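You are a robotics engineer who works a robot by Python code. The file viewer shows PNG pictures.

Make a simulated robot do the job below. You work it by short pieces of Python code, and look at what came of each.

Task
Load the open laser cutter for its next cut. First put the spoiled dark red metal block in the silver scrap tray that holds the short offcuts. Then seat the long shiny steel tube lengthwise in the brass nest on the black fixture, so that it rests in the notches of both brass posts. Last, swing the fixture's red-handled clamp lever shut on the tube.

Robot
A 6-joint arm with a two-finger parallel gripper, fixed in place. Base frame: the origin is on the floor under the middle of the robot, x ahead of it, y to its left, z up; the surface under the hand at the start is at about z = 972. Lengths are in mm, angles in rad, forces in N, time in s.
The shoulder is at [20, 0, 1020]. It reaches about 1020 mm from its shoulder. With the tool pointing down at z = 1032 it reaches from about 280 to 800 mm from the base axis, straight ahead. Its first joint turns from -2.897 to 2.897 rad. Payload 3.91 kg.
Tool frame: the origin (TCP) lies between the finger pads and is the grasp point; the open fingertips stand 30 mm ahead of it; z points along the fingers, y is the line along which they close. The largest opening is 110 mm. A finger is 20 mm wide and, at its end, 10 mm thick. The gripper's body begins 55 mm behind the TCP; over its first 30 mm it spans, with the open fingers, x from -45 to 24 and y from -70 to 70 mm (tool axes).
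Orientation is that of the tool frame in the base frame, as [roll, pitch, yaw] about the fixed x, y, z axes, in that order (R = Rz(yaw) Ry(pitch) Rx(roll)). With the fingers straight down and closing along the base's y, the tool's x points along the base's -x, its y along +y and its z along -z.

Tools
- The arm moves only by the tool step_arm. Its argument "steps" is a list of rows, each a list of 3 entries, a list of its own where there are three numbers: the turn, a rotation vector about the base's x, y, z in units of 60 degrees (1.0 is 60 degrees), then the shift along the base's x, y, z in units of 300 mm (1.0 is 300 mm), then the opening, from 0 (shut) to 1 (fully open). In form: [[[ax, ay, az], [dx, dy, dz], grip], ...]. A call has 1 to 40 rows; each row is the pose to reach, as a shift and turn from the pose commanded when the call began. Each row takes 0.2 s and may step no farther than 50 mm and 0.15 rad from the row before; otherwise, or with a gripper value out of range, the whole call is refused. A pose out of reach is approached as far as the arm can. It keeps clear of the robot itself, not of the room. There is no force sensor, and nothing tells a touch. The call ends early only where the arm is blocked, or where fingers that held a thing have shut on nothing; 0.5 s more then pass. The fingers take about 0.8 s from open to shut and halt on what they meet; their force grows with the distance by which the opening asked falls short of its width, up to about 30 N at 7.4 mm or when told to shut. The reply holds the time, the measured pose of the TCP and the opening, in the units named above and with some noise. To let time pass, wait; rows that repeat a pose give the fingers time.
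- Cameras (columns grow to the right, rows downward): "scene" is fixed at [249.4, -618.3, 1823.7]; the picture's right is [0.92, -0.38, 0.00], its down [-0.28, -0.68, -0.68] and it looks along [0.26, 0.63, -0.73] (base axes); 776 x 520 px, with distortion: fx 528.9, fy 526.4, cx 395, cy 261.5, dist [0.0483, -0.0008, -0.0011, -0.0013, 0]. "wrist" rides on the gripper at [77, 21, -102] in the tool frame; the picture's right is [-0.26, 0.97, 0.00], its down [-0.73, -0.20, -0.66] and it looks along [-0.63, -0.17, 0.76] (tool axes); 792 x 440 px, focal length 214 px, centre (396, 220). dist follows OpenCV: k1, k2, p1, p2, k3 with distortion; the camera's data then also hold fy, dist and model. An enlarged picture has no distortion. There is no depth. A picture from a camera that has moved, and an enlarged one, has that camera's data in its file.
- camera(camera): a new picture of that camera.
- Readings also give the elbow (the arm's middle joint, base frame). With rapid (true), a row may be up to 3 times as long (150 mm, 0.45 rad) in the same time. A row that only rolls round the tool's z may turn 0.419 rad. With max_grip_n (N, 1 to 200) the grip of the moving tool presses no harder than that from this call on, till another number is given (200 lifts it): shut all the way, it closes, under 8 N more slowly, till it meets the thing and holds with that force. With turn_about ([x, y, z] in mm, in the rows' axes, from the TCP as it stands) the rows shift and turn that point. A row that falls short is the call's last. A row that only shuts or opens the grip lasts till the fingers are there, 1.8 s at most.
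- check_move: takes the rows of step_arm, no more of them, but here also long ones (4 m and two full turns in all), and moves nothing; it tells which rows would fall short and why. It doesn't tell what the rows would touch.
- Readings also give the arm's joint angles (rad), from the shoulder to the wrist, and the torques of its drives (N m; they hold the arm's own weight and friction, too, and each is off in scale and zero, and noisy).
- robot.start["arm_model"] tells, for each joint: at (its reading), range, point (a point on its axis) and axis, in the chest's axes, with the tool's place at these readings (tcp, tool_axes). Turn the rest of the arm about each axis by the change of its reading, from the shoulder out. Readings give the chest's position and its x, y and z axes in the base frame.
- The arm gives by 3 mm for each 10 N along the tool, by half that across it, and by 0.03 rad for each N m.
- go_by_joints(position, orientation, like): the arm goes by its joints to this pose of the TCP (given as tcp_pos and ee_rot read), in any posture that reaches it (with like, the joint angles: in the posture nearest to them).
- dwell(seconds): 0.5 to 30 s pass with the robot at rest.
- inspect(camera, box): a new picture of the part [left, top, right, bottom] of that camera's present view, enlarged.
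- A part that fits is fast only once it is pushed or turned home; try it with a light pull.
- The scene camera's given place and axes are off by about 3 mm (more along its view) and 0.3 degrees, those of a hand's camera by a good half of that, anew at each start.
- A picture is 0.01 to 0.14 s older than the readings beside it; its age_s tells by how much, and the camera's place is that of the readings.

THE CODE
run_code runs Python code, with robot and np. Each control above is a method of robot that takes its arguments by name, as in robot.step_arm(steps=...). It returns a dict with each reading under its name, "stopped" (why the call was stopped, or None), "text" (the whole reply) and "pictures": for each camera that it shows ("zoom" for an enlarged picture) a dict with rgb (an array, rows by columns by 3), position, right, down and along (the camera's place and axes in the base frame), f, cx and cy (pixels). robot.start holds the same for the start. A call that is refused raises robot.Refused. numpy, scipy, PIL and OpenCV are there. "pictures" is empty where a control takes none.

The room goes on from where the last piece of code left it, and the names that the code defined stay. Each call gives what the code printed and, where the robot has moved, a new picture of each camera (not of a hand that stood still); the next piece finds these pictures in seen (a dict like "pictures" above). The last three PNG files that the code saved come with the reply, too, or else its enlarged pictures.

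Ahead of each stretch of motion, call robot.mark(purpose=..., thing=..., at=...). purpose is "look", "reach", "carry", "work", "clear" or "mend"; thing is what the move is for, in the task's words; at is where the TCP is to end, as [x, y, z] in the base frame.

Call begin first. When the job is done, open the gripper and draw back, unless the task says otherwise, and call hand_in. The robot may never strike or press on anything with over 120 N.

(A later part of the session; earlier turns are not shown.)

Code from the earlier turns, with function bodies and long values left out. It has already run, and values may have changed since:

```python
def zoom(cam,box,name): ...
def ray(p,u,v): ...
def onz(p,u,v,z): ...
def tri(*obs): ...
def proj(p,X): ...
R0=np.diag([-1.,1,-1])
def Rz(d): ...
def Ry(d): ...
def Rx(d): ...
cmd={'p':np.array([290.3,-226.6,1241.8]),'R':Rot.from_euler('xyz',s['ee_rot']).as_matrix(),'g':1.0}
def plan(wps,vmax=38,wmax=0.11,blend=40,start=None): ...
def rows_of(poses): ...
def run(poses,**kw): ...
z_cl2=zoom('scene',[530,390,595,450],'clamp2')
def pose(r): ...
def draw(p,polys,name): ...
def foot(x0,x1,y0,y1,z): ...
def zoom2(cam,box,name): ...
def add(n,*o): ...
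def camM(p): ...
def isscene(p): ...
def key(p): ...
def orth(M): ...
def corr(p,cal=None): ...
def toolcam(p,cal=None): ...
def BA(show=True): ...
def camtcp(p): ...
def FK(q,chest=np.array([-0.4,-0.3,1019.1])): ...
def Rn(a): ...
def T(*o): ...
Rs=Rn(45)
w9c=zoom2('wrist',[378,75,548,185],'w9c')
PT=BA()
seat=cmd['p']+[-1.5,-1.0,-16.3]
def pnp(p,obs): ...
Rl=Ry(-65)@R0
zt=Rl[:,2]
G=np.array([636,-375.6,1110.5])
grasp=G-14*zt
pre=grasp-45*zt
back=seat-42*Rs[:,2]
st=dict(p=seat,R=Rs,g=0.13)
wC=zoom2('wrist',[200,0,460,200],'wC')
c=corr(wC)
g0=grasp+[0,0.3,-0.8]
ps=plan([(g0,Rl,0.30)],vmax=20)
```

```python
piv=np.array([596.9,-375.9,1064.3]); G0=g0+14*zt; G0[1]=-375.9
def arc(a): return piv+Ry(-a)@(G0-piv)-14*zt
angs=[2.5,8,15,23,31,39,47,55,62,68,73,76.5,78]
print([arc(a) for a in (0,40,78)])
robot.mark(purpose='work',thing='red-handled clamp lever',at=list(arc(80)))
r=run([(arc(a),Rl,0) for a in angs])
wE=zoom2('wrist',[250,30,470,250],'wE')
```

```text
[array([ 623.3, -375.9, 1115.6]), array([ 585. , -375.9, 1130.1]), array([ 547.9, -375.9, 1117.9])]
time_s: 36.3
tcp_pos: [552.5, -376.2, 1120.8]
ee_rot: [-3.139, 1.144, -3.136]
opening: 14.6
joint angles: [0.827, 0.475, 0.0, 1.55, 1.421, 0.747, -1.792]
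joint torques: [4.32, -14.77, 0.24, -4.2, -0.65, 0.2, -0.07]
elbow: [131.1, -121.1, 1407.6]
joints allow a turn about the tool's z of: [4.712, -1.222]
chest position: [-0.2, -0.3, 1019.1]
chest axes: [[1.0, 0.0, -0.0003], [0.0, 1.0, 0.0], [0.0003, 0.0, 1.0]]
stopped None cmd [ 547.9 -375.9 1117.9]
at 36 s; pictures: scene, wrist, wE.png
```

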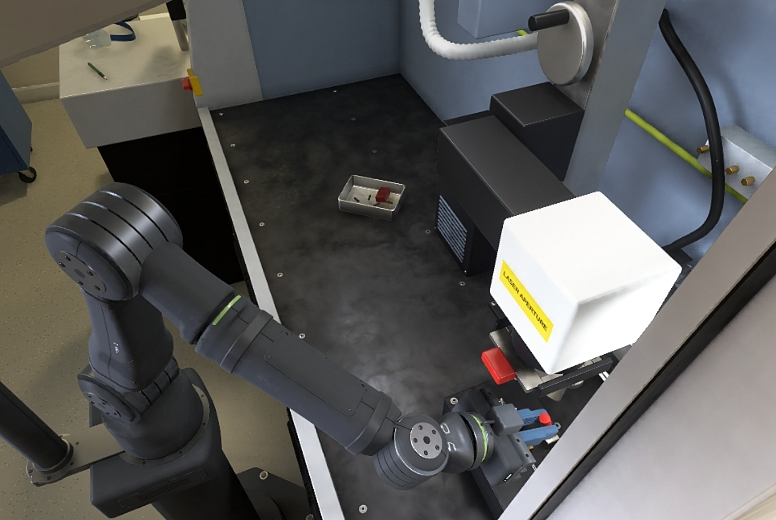

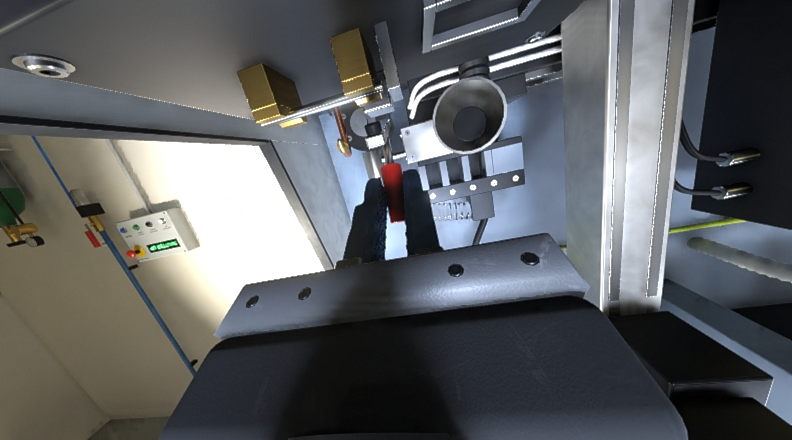

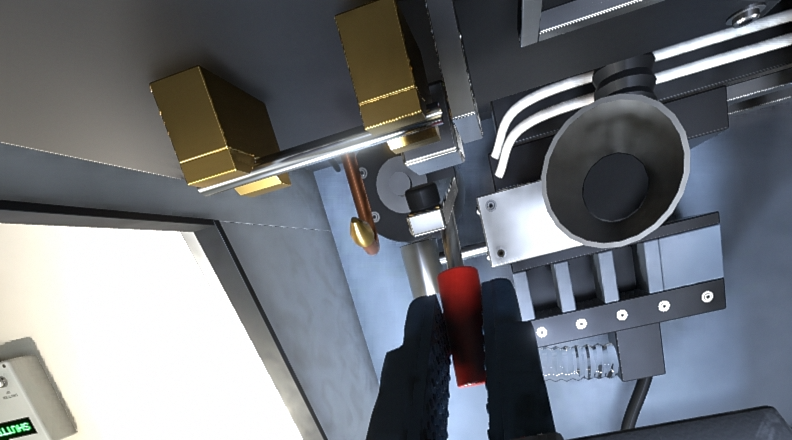

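```python
wE2=zoom2('wrist',[335,75,425,175],'wE2')
sE=zoom2('scene',[505,385,585,460],'sE')
c=pnp(wE,{'p2b-x+y':(198,66),'p2-x-y':(187,187),'p2-x+y':(237,169),'p2+x+y':(290,184),'p1-x-y':(366,130),'p1-x+y':(420,112)})
def lev(X,a,pv=np.array([597.3,0,1065])): 
    q=np.array([pv[0],X[1],pv[2]]); return q+Ry(-a)@(X-q)
for a in (55,60,65,70,75,80):
    print(a,[proj(c,lev(PT[n],a)) for n in('at+x-y','at+x+y','hb','ht')],lev(PT['pad'],a),proj(corr(sE),lev(PT['ht'],a)))
```

```text
pnp [-0.9 -0.2 -1.2  0.   0.  -0.2] 2.6586815958532024
55 [array([423.4, 267.9]), array([455.4, 260.4]), array([460.4, 281.8]), array([483.6, 386.3])] [ 551.6 -375.  1078.4] [436.7 198.8]
60 [array([418.1, 253.2]), array([450.8, 245.4]), array([458.8, 279.5]), array([481.3, 386.9])] [ 550.6 -375.  1074.3] [408.2 214.3]
65 [array([412.6, 237.2]), array([446. , 229.1]), array([457. , 276.5]), array([478.4, 385.9])] [ 550.  -375.  1070.2] [379.9 230.8]
70 [array([407., 220.]), array([441.1, 211.6]), array([455. , 272.7]), array([475.1, 383.2])] [ 549.7 -375.  1066.1] [352.1 248.1]
75 [array([401.5, 201.9]), array([436.2, 193.1]), array([452.8, 268. ]), array([471.1, 378.5])] [ 549.8 -375.  1061.9] [325. 266.]
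80 [array([396.1, 183. ]), array([431.3, 174. ]), array([450.5, 262.5]), array([466.5, 371.6])] [ 550.3 -375.  1057.8] [298.9 284.4]
at 36 s; pictures: wE2.png, sE.png
```

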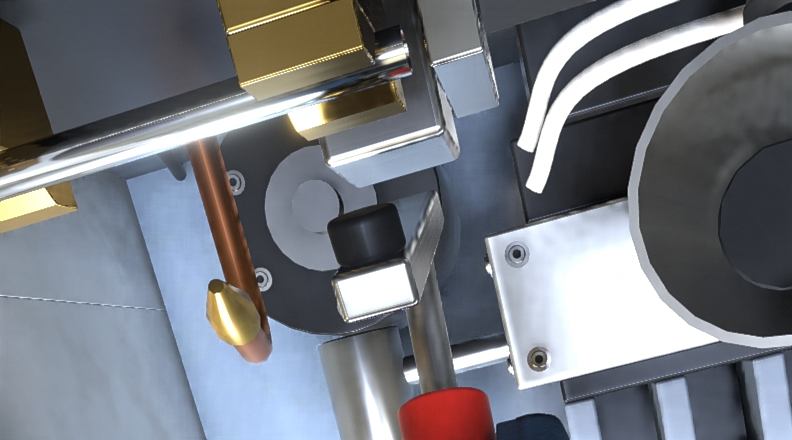

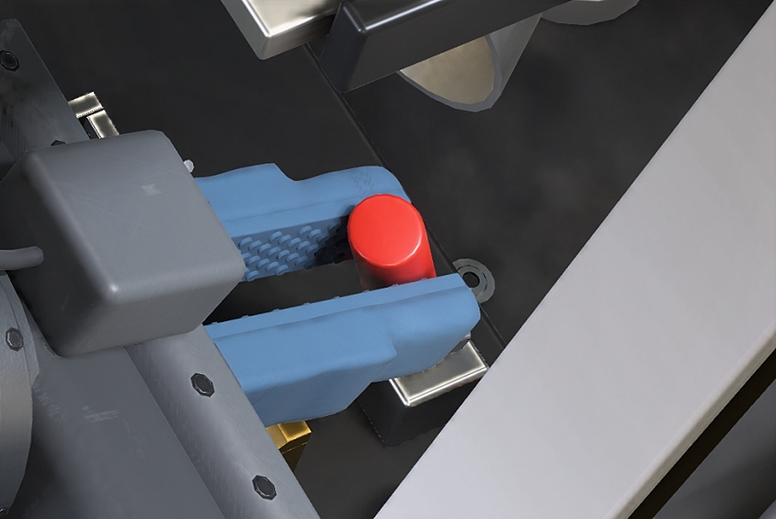

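```python
pv=np.array([597.3,-375.9,1065]); p0=cmd['p'].copy(); Rc=cmd['R'].copy()
def rig(a): return (pv+Ry(-a)@(p0-pv),Ry(-a)@Rc,0)
ps=[rig(a) for a in (1,3.5,7,10.5,13.5,15.5)]
print(robot.check_move(steps=rows_of(ps))['text'])
robot.mark(purpose='work',thing='red-handled clamp lever',at=list(ps[-1][0]))
r=run(ps,max_grip_n=200)
wF=zoom2('wrist',[270,70,450,220],'wF')
sF=zoom2('scene',[490,385,580,465],'sF')
```

```text
every row is in reach
time_s: 38.1
tcp_pos: [539.4, -375.6, 1106.4]
ee_rot: [-3.118, 1.411, -3.117]
opening: 14.7
joint angles: [0.873, 0.527, 0.0, 1.67, 1.881, 0.92, -2.248]
joint torques: [4.17, -13.89, 0.26, -3.0, -0.22, -0.47, -0.14]
elbow: [139.1, -142.0, 1397.7]
joints allow a turn about the tool's z of: [5.236, -0.698]
chest position: [-0.2, -0.2, 1019.1]
chest axes: [[1.0, 0.0, -0.0002], [0.0, 1.0, -0.0001], [0.0002, 0.0001, 1.0]]
stopped None cmd [ 535.6 -375.9 1102.8]
at 38 s; pictures: scene, wrist, wF.png, sF.png
```

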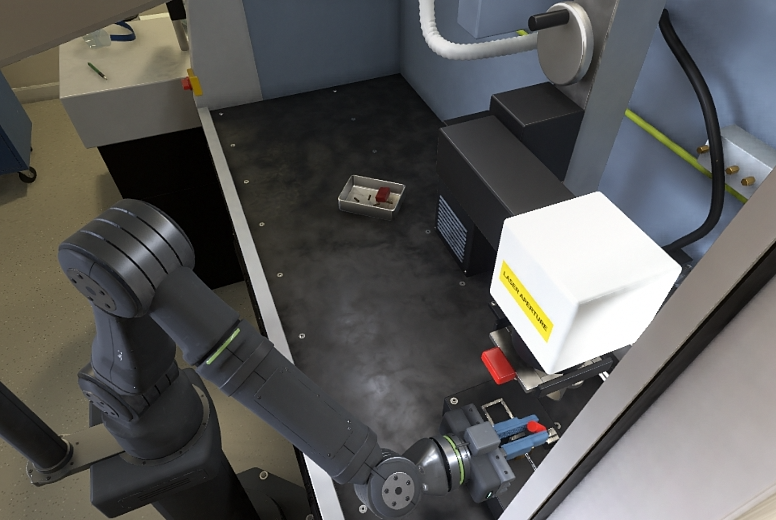

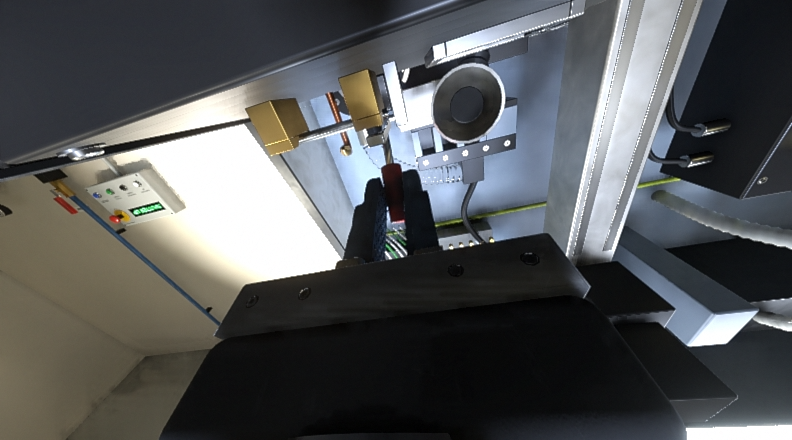

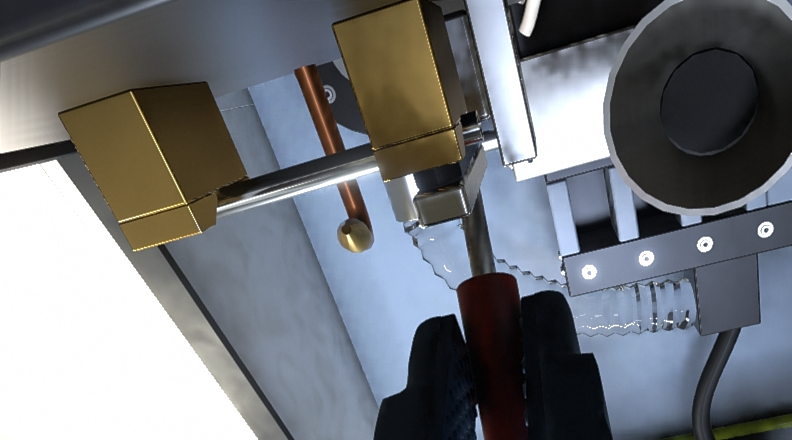

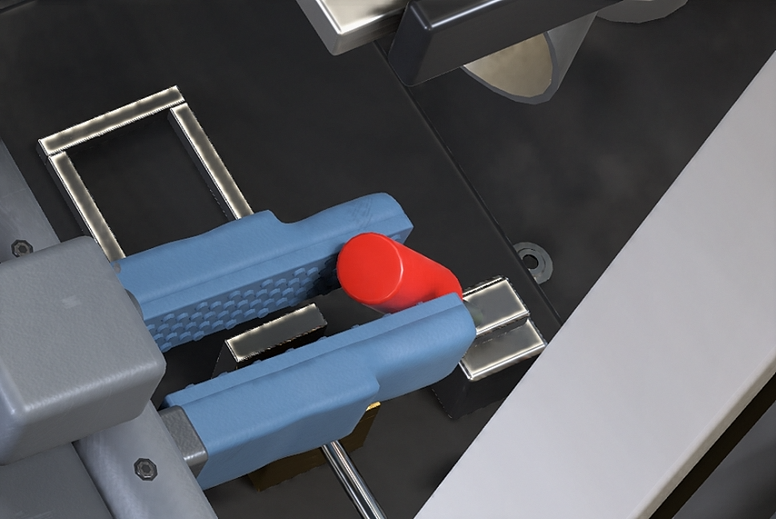

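```python
c=pnp(wF,{'p2b-x+y':(132,90),'p2-x-y':(133,251),'p2-x+y':(201,233),'p1-x-y':(383,181),'p1-x+y':(461,160),'p1b-x-y':(332,24)})
for a in (74,76,78,80,82):
    print(a,[proj(c,lev(PT[n],a)) for n in('at+x-y','at+x+y','at-x-y','at-x+y')],lev(PT['pad'],a),proj(corr(sF),lev(PT['ht'],a)))
for px in [(420,226),(469,214),(414,196),(461,184),(485,150)]:
    o,d=ray(c,*px); y=-379.9 if px[0]<440 else -370.5; print(px,o+d*(y-o[1])/d[1])
o,d=ray(corr(sF),505,277); print('foot top +y',o+d*(-370.5-o[1])/d[1])
o,d=ray(corr(sF),528,314); print('foot top -y',o+d*(-380-o[1])/d[1])
wF2=zoom2('wrist',[345,90,420,160],'wF2')
```

```text
pnp [-0.8  0.2  0.3 -1.3  0.3 -0.2] 2.3553866893341673
74 [array([431.9, 258.9]), array([479.1, 247.8]), array([422.8, 232.4]), array([472.1, 220.7])] [ 549.8 -375.  1062.8] [398.5 245.8]
76 [array([428.8, 250.1]), array([476.4, 238.7]), array([419.7, 222.8]), array([469.3, 210.9])] [ 549.9 -375.  1061.1] [388.6 252.7]
78 [array([425.6, 240.9]), array([473.7, 229.3]), array([416.5, 212.9]), array([466.5, 200.8])] [ 550.  -375.  1059.4] [378.7 259.5]
80 [array([422.4, 231.4]), array([470.9, 219.7]), array([413.3, 202.8]), array([463.7, 190.4])] [ 550.3 -375.  1057.8] [369.1 266.4]
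82 [array([419.2, 221.6]), array([468.1, 209.8]), array([410.2, 192.5]), array([460.9, 179.9])] [ 550.5 -375.  1056.2] [359.6 273.4]
(420, 226) [ 543.6 -379.9 1067.1]
(469, 214) [ 543.9 -370.5 1067.3]
(414, 196) [ 546.6 -379.9 1062.2]
(461, 184) [ 544.2 -370.5 1062. ]
(485, 150) [ 607.2 -370.5 1064.4]
foot top +y [ 602.  -370.5 1067.4]
foot top -y [ 601.7 -380.  1067.4]
at 38 s; pictures: wF2.png
```

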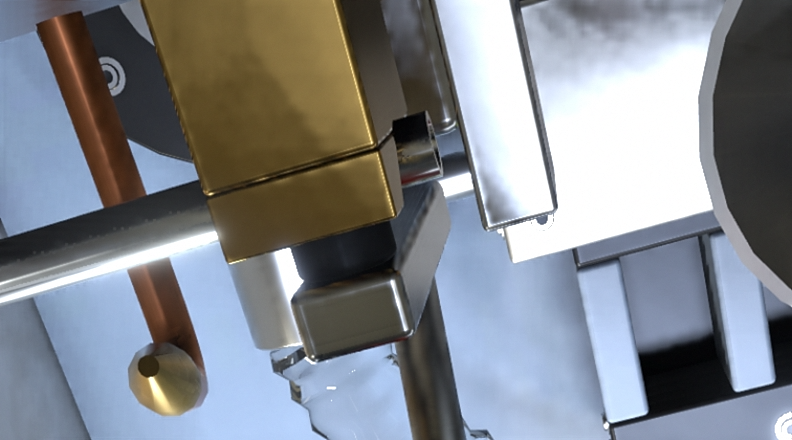

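```python
p1=cmd['p'].copy();R1=cmd['R'].copy()
end=np.array([430,-330,1160.])
robot.mark(purpose='clear',thing='red-handled clamp lever',at=list(end))
ps=[(p1,R1,0.36)]+plan([(p1+[-55,0,20],R1,0.36),(end,Ry(-55)@R0,0.6)],blend=20,vmax=26,start=dict(p=p1,R=R1,g=0.36))
print(robot.check_move(steps=rows_of(ps))['text'])
r=run(ps)
wG=zoom2('wrist',[250,90,400,200],'wG')
sG=zoom2('scene',[490,385,580,465],'sG')
sGt=zoom2('scene',[325,160,420,235],'sGt')
```

```text
every row is in reach
time_s: 41.1
tcp_pos: [429.3, -329.5, 1161.9]
ee_rot: [3.137, 0.961, 3.139]
opening: 66.9
joint angles: [0.939, 0.171, 0.0, 1.737, 1.047, 0.873, -1.504]
joint torques: [-0.43, -10.86, 0.16, -9.44, 0.95, 0.11, -0.12]
elbow: [47.1, -32.7, 1437.3]
joints allow a turn about the tool's z of: [4.363, -1.396]
chest position: [-0.4, -0.3, 1019.1]
chest axes: [[1.0, 0.0, 0.0], [0.0, 1.0, 0.0], [0.0, 0.0, 1.0]]
stopped None cmd [ 430. -330. 1160.]
at 41 s; pictures: scene, wrist, wG.png, sG.png, sGt.png
```

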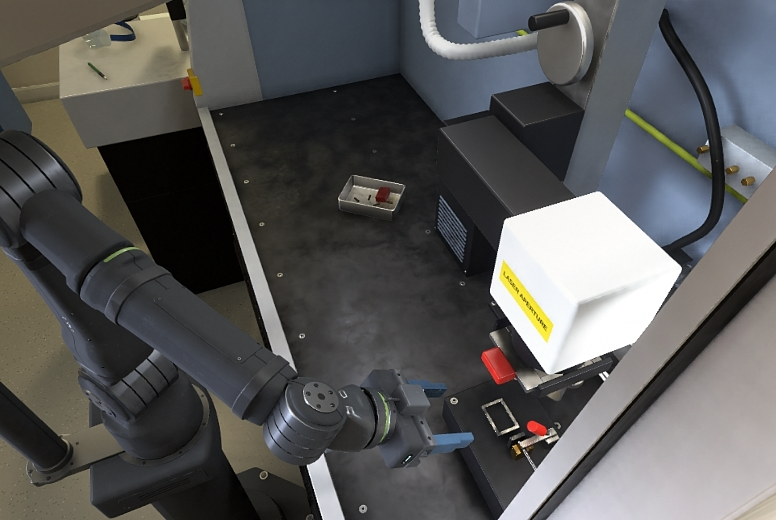

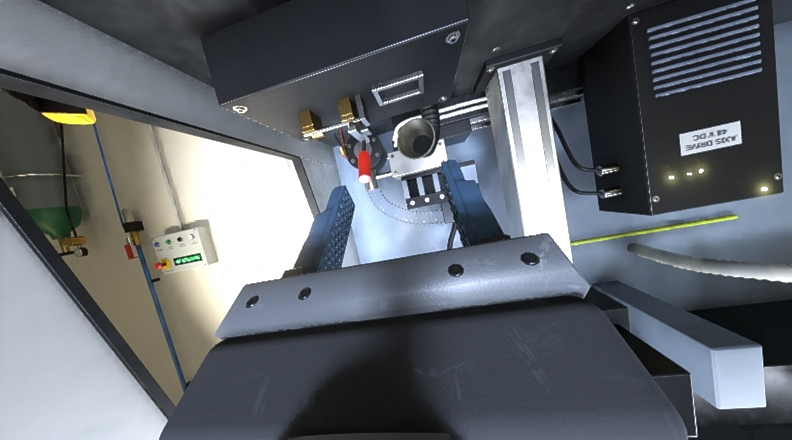

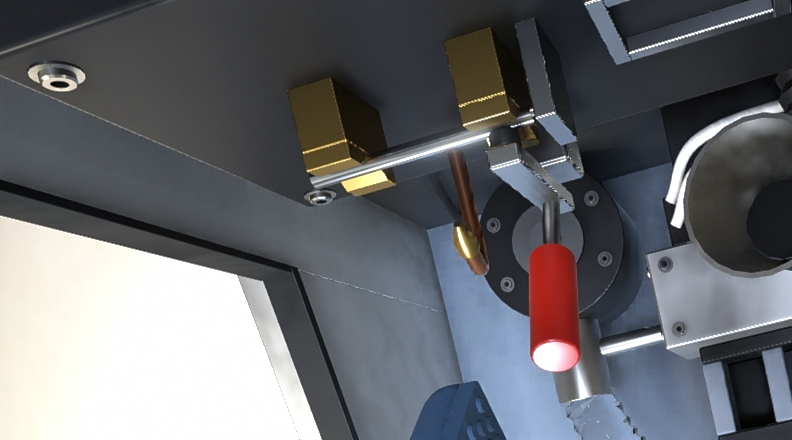

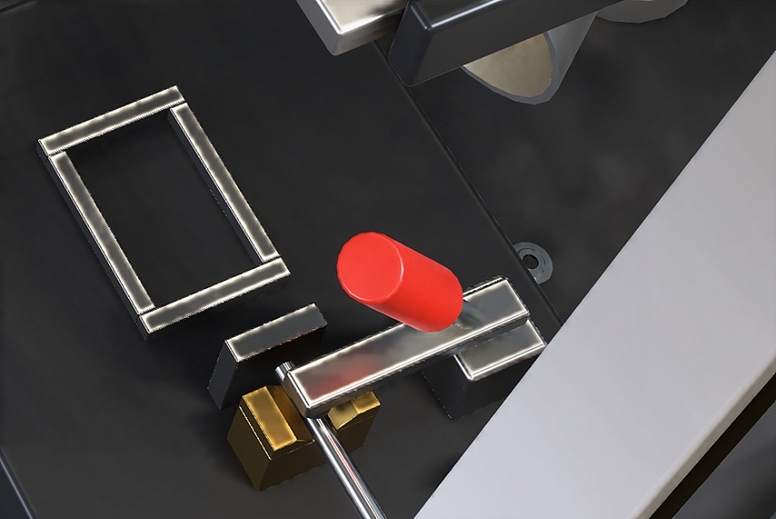

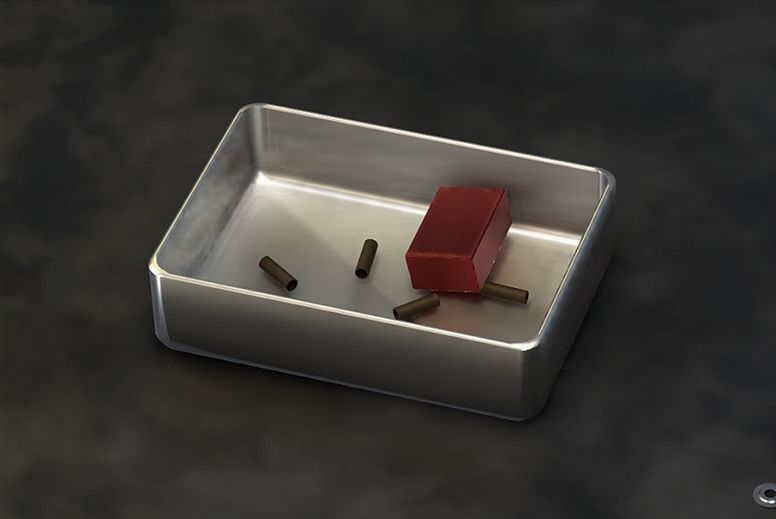

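Request:
hand_in()

```text
Handed in.
```

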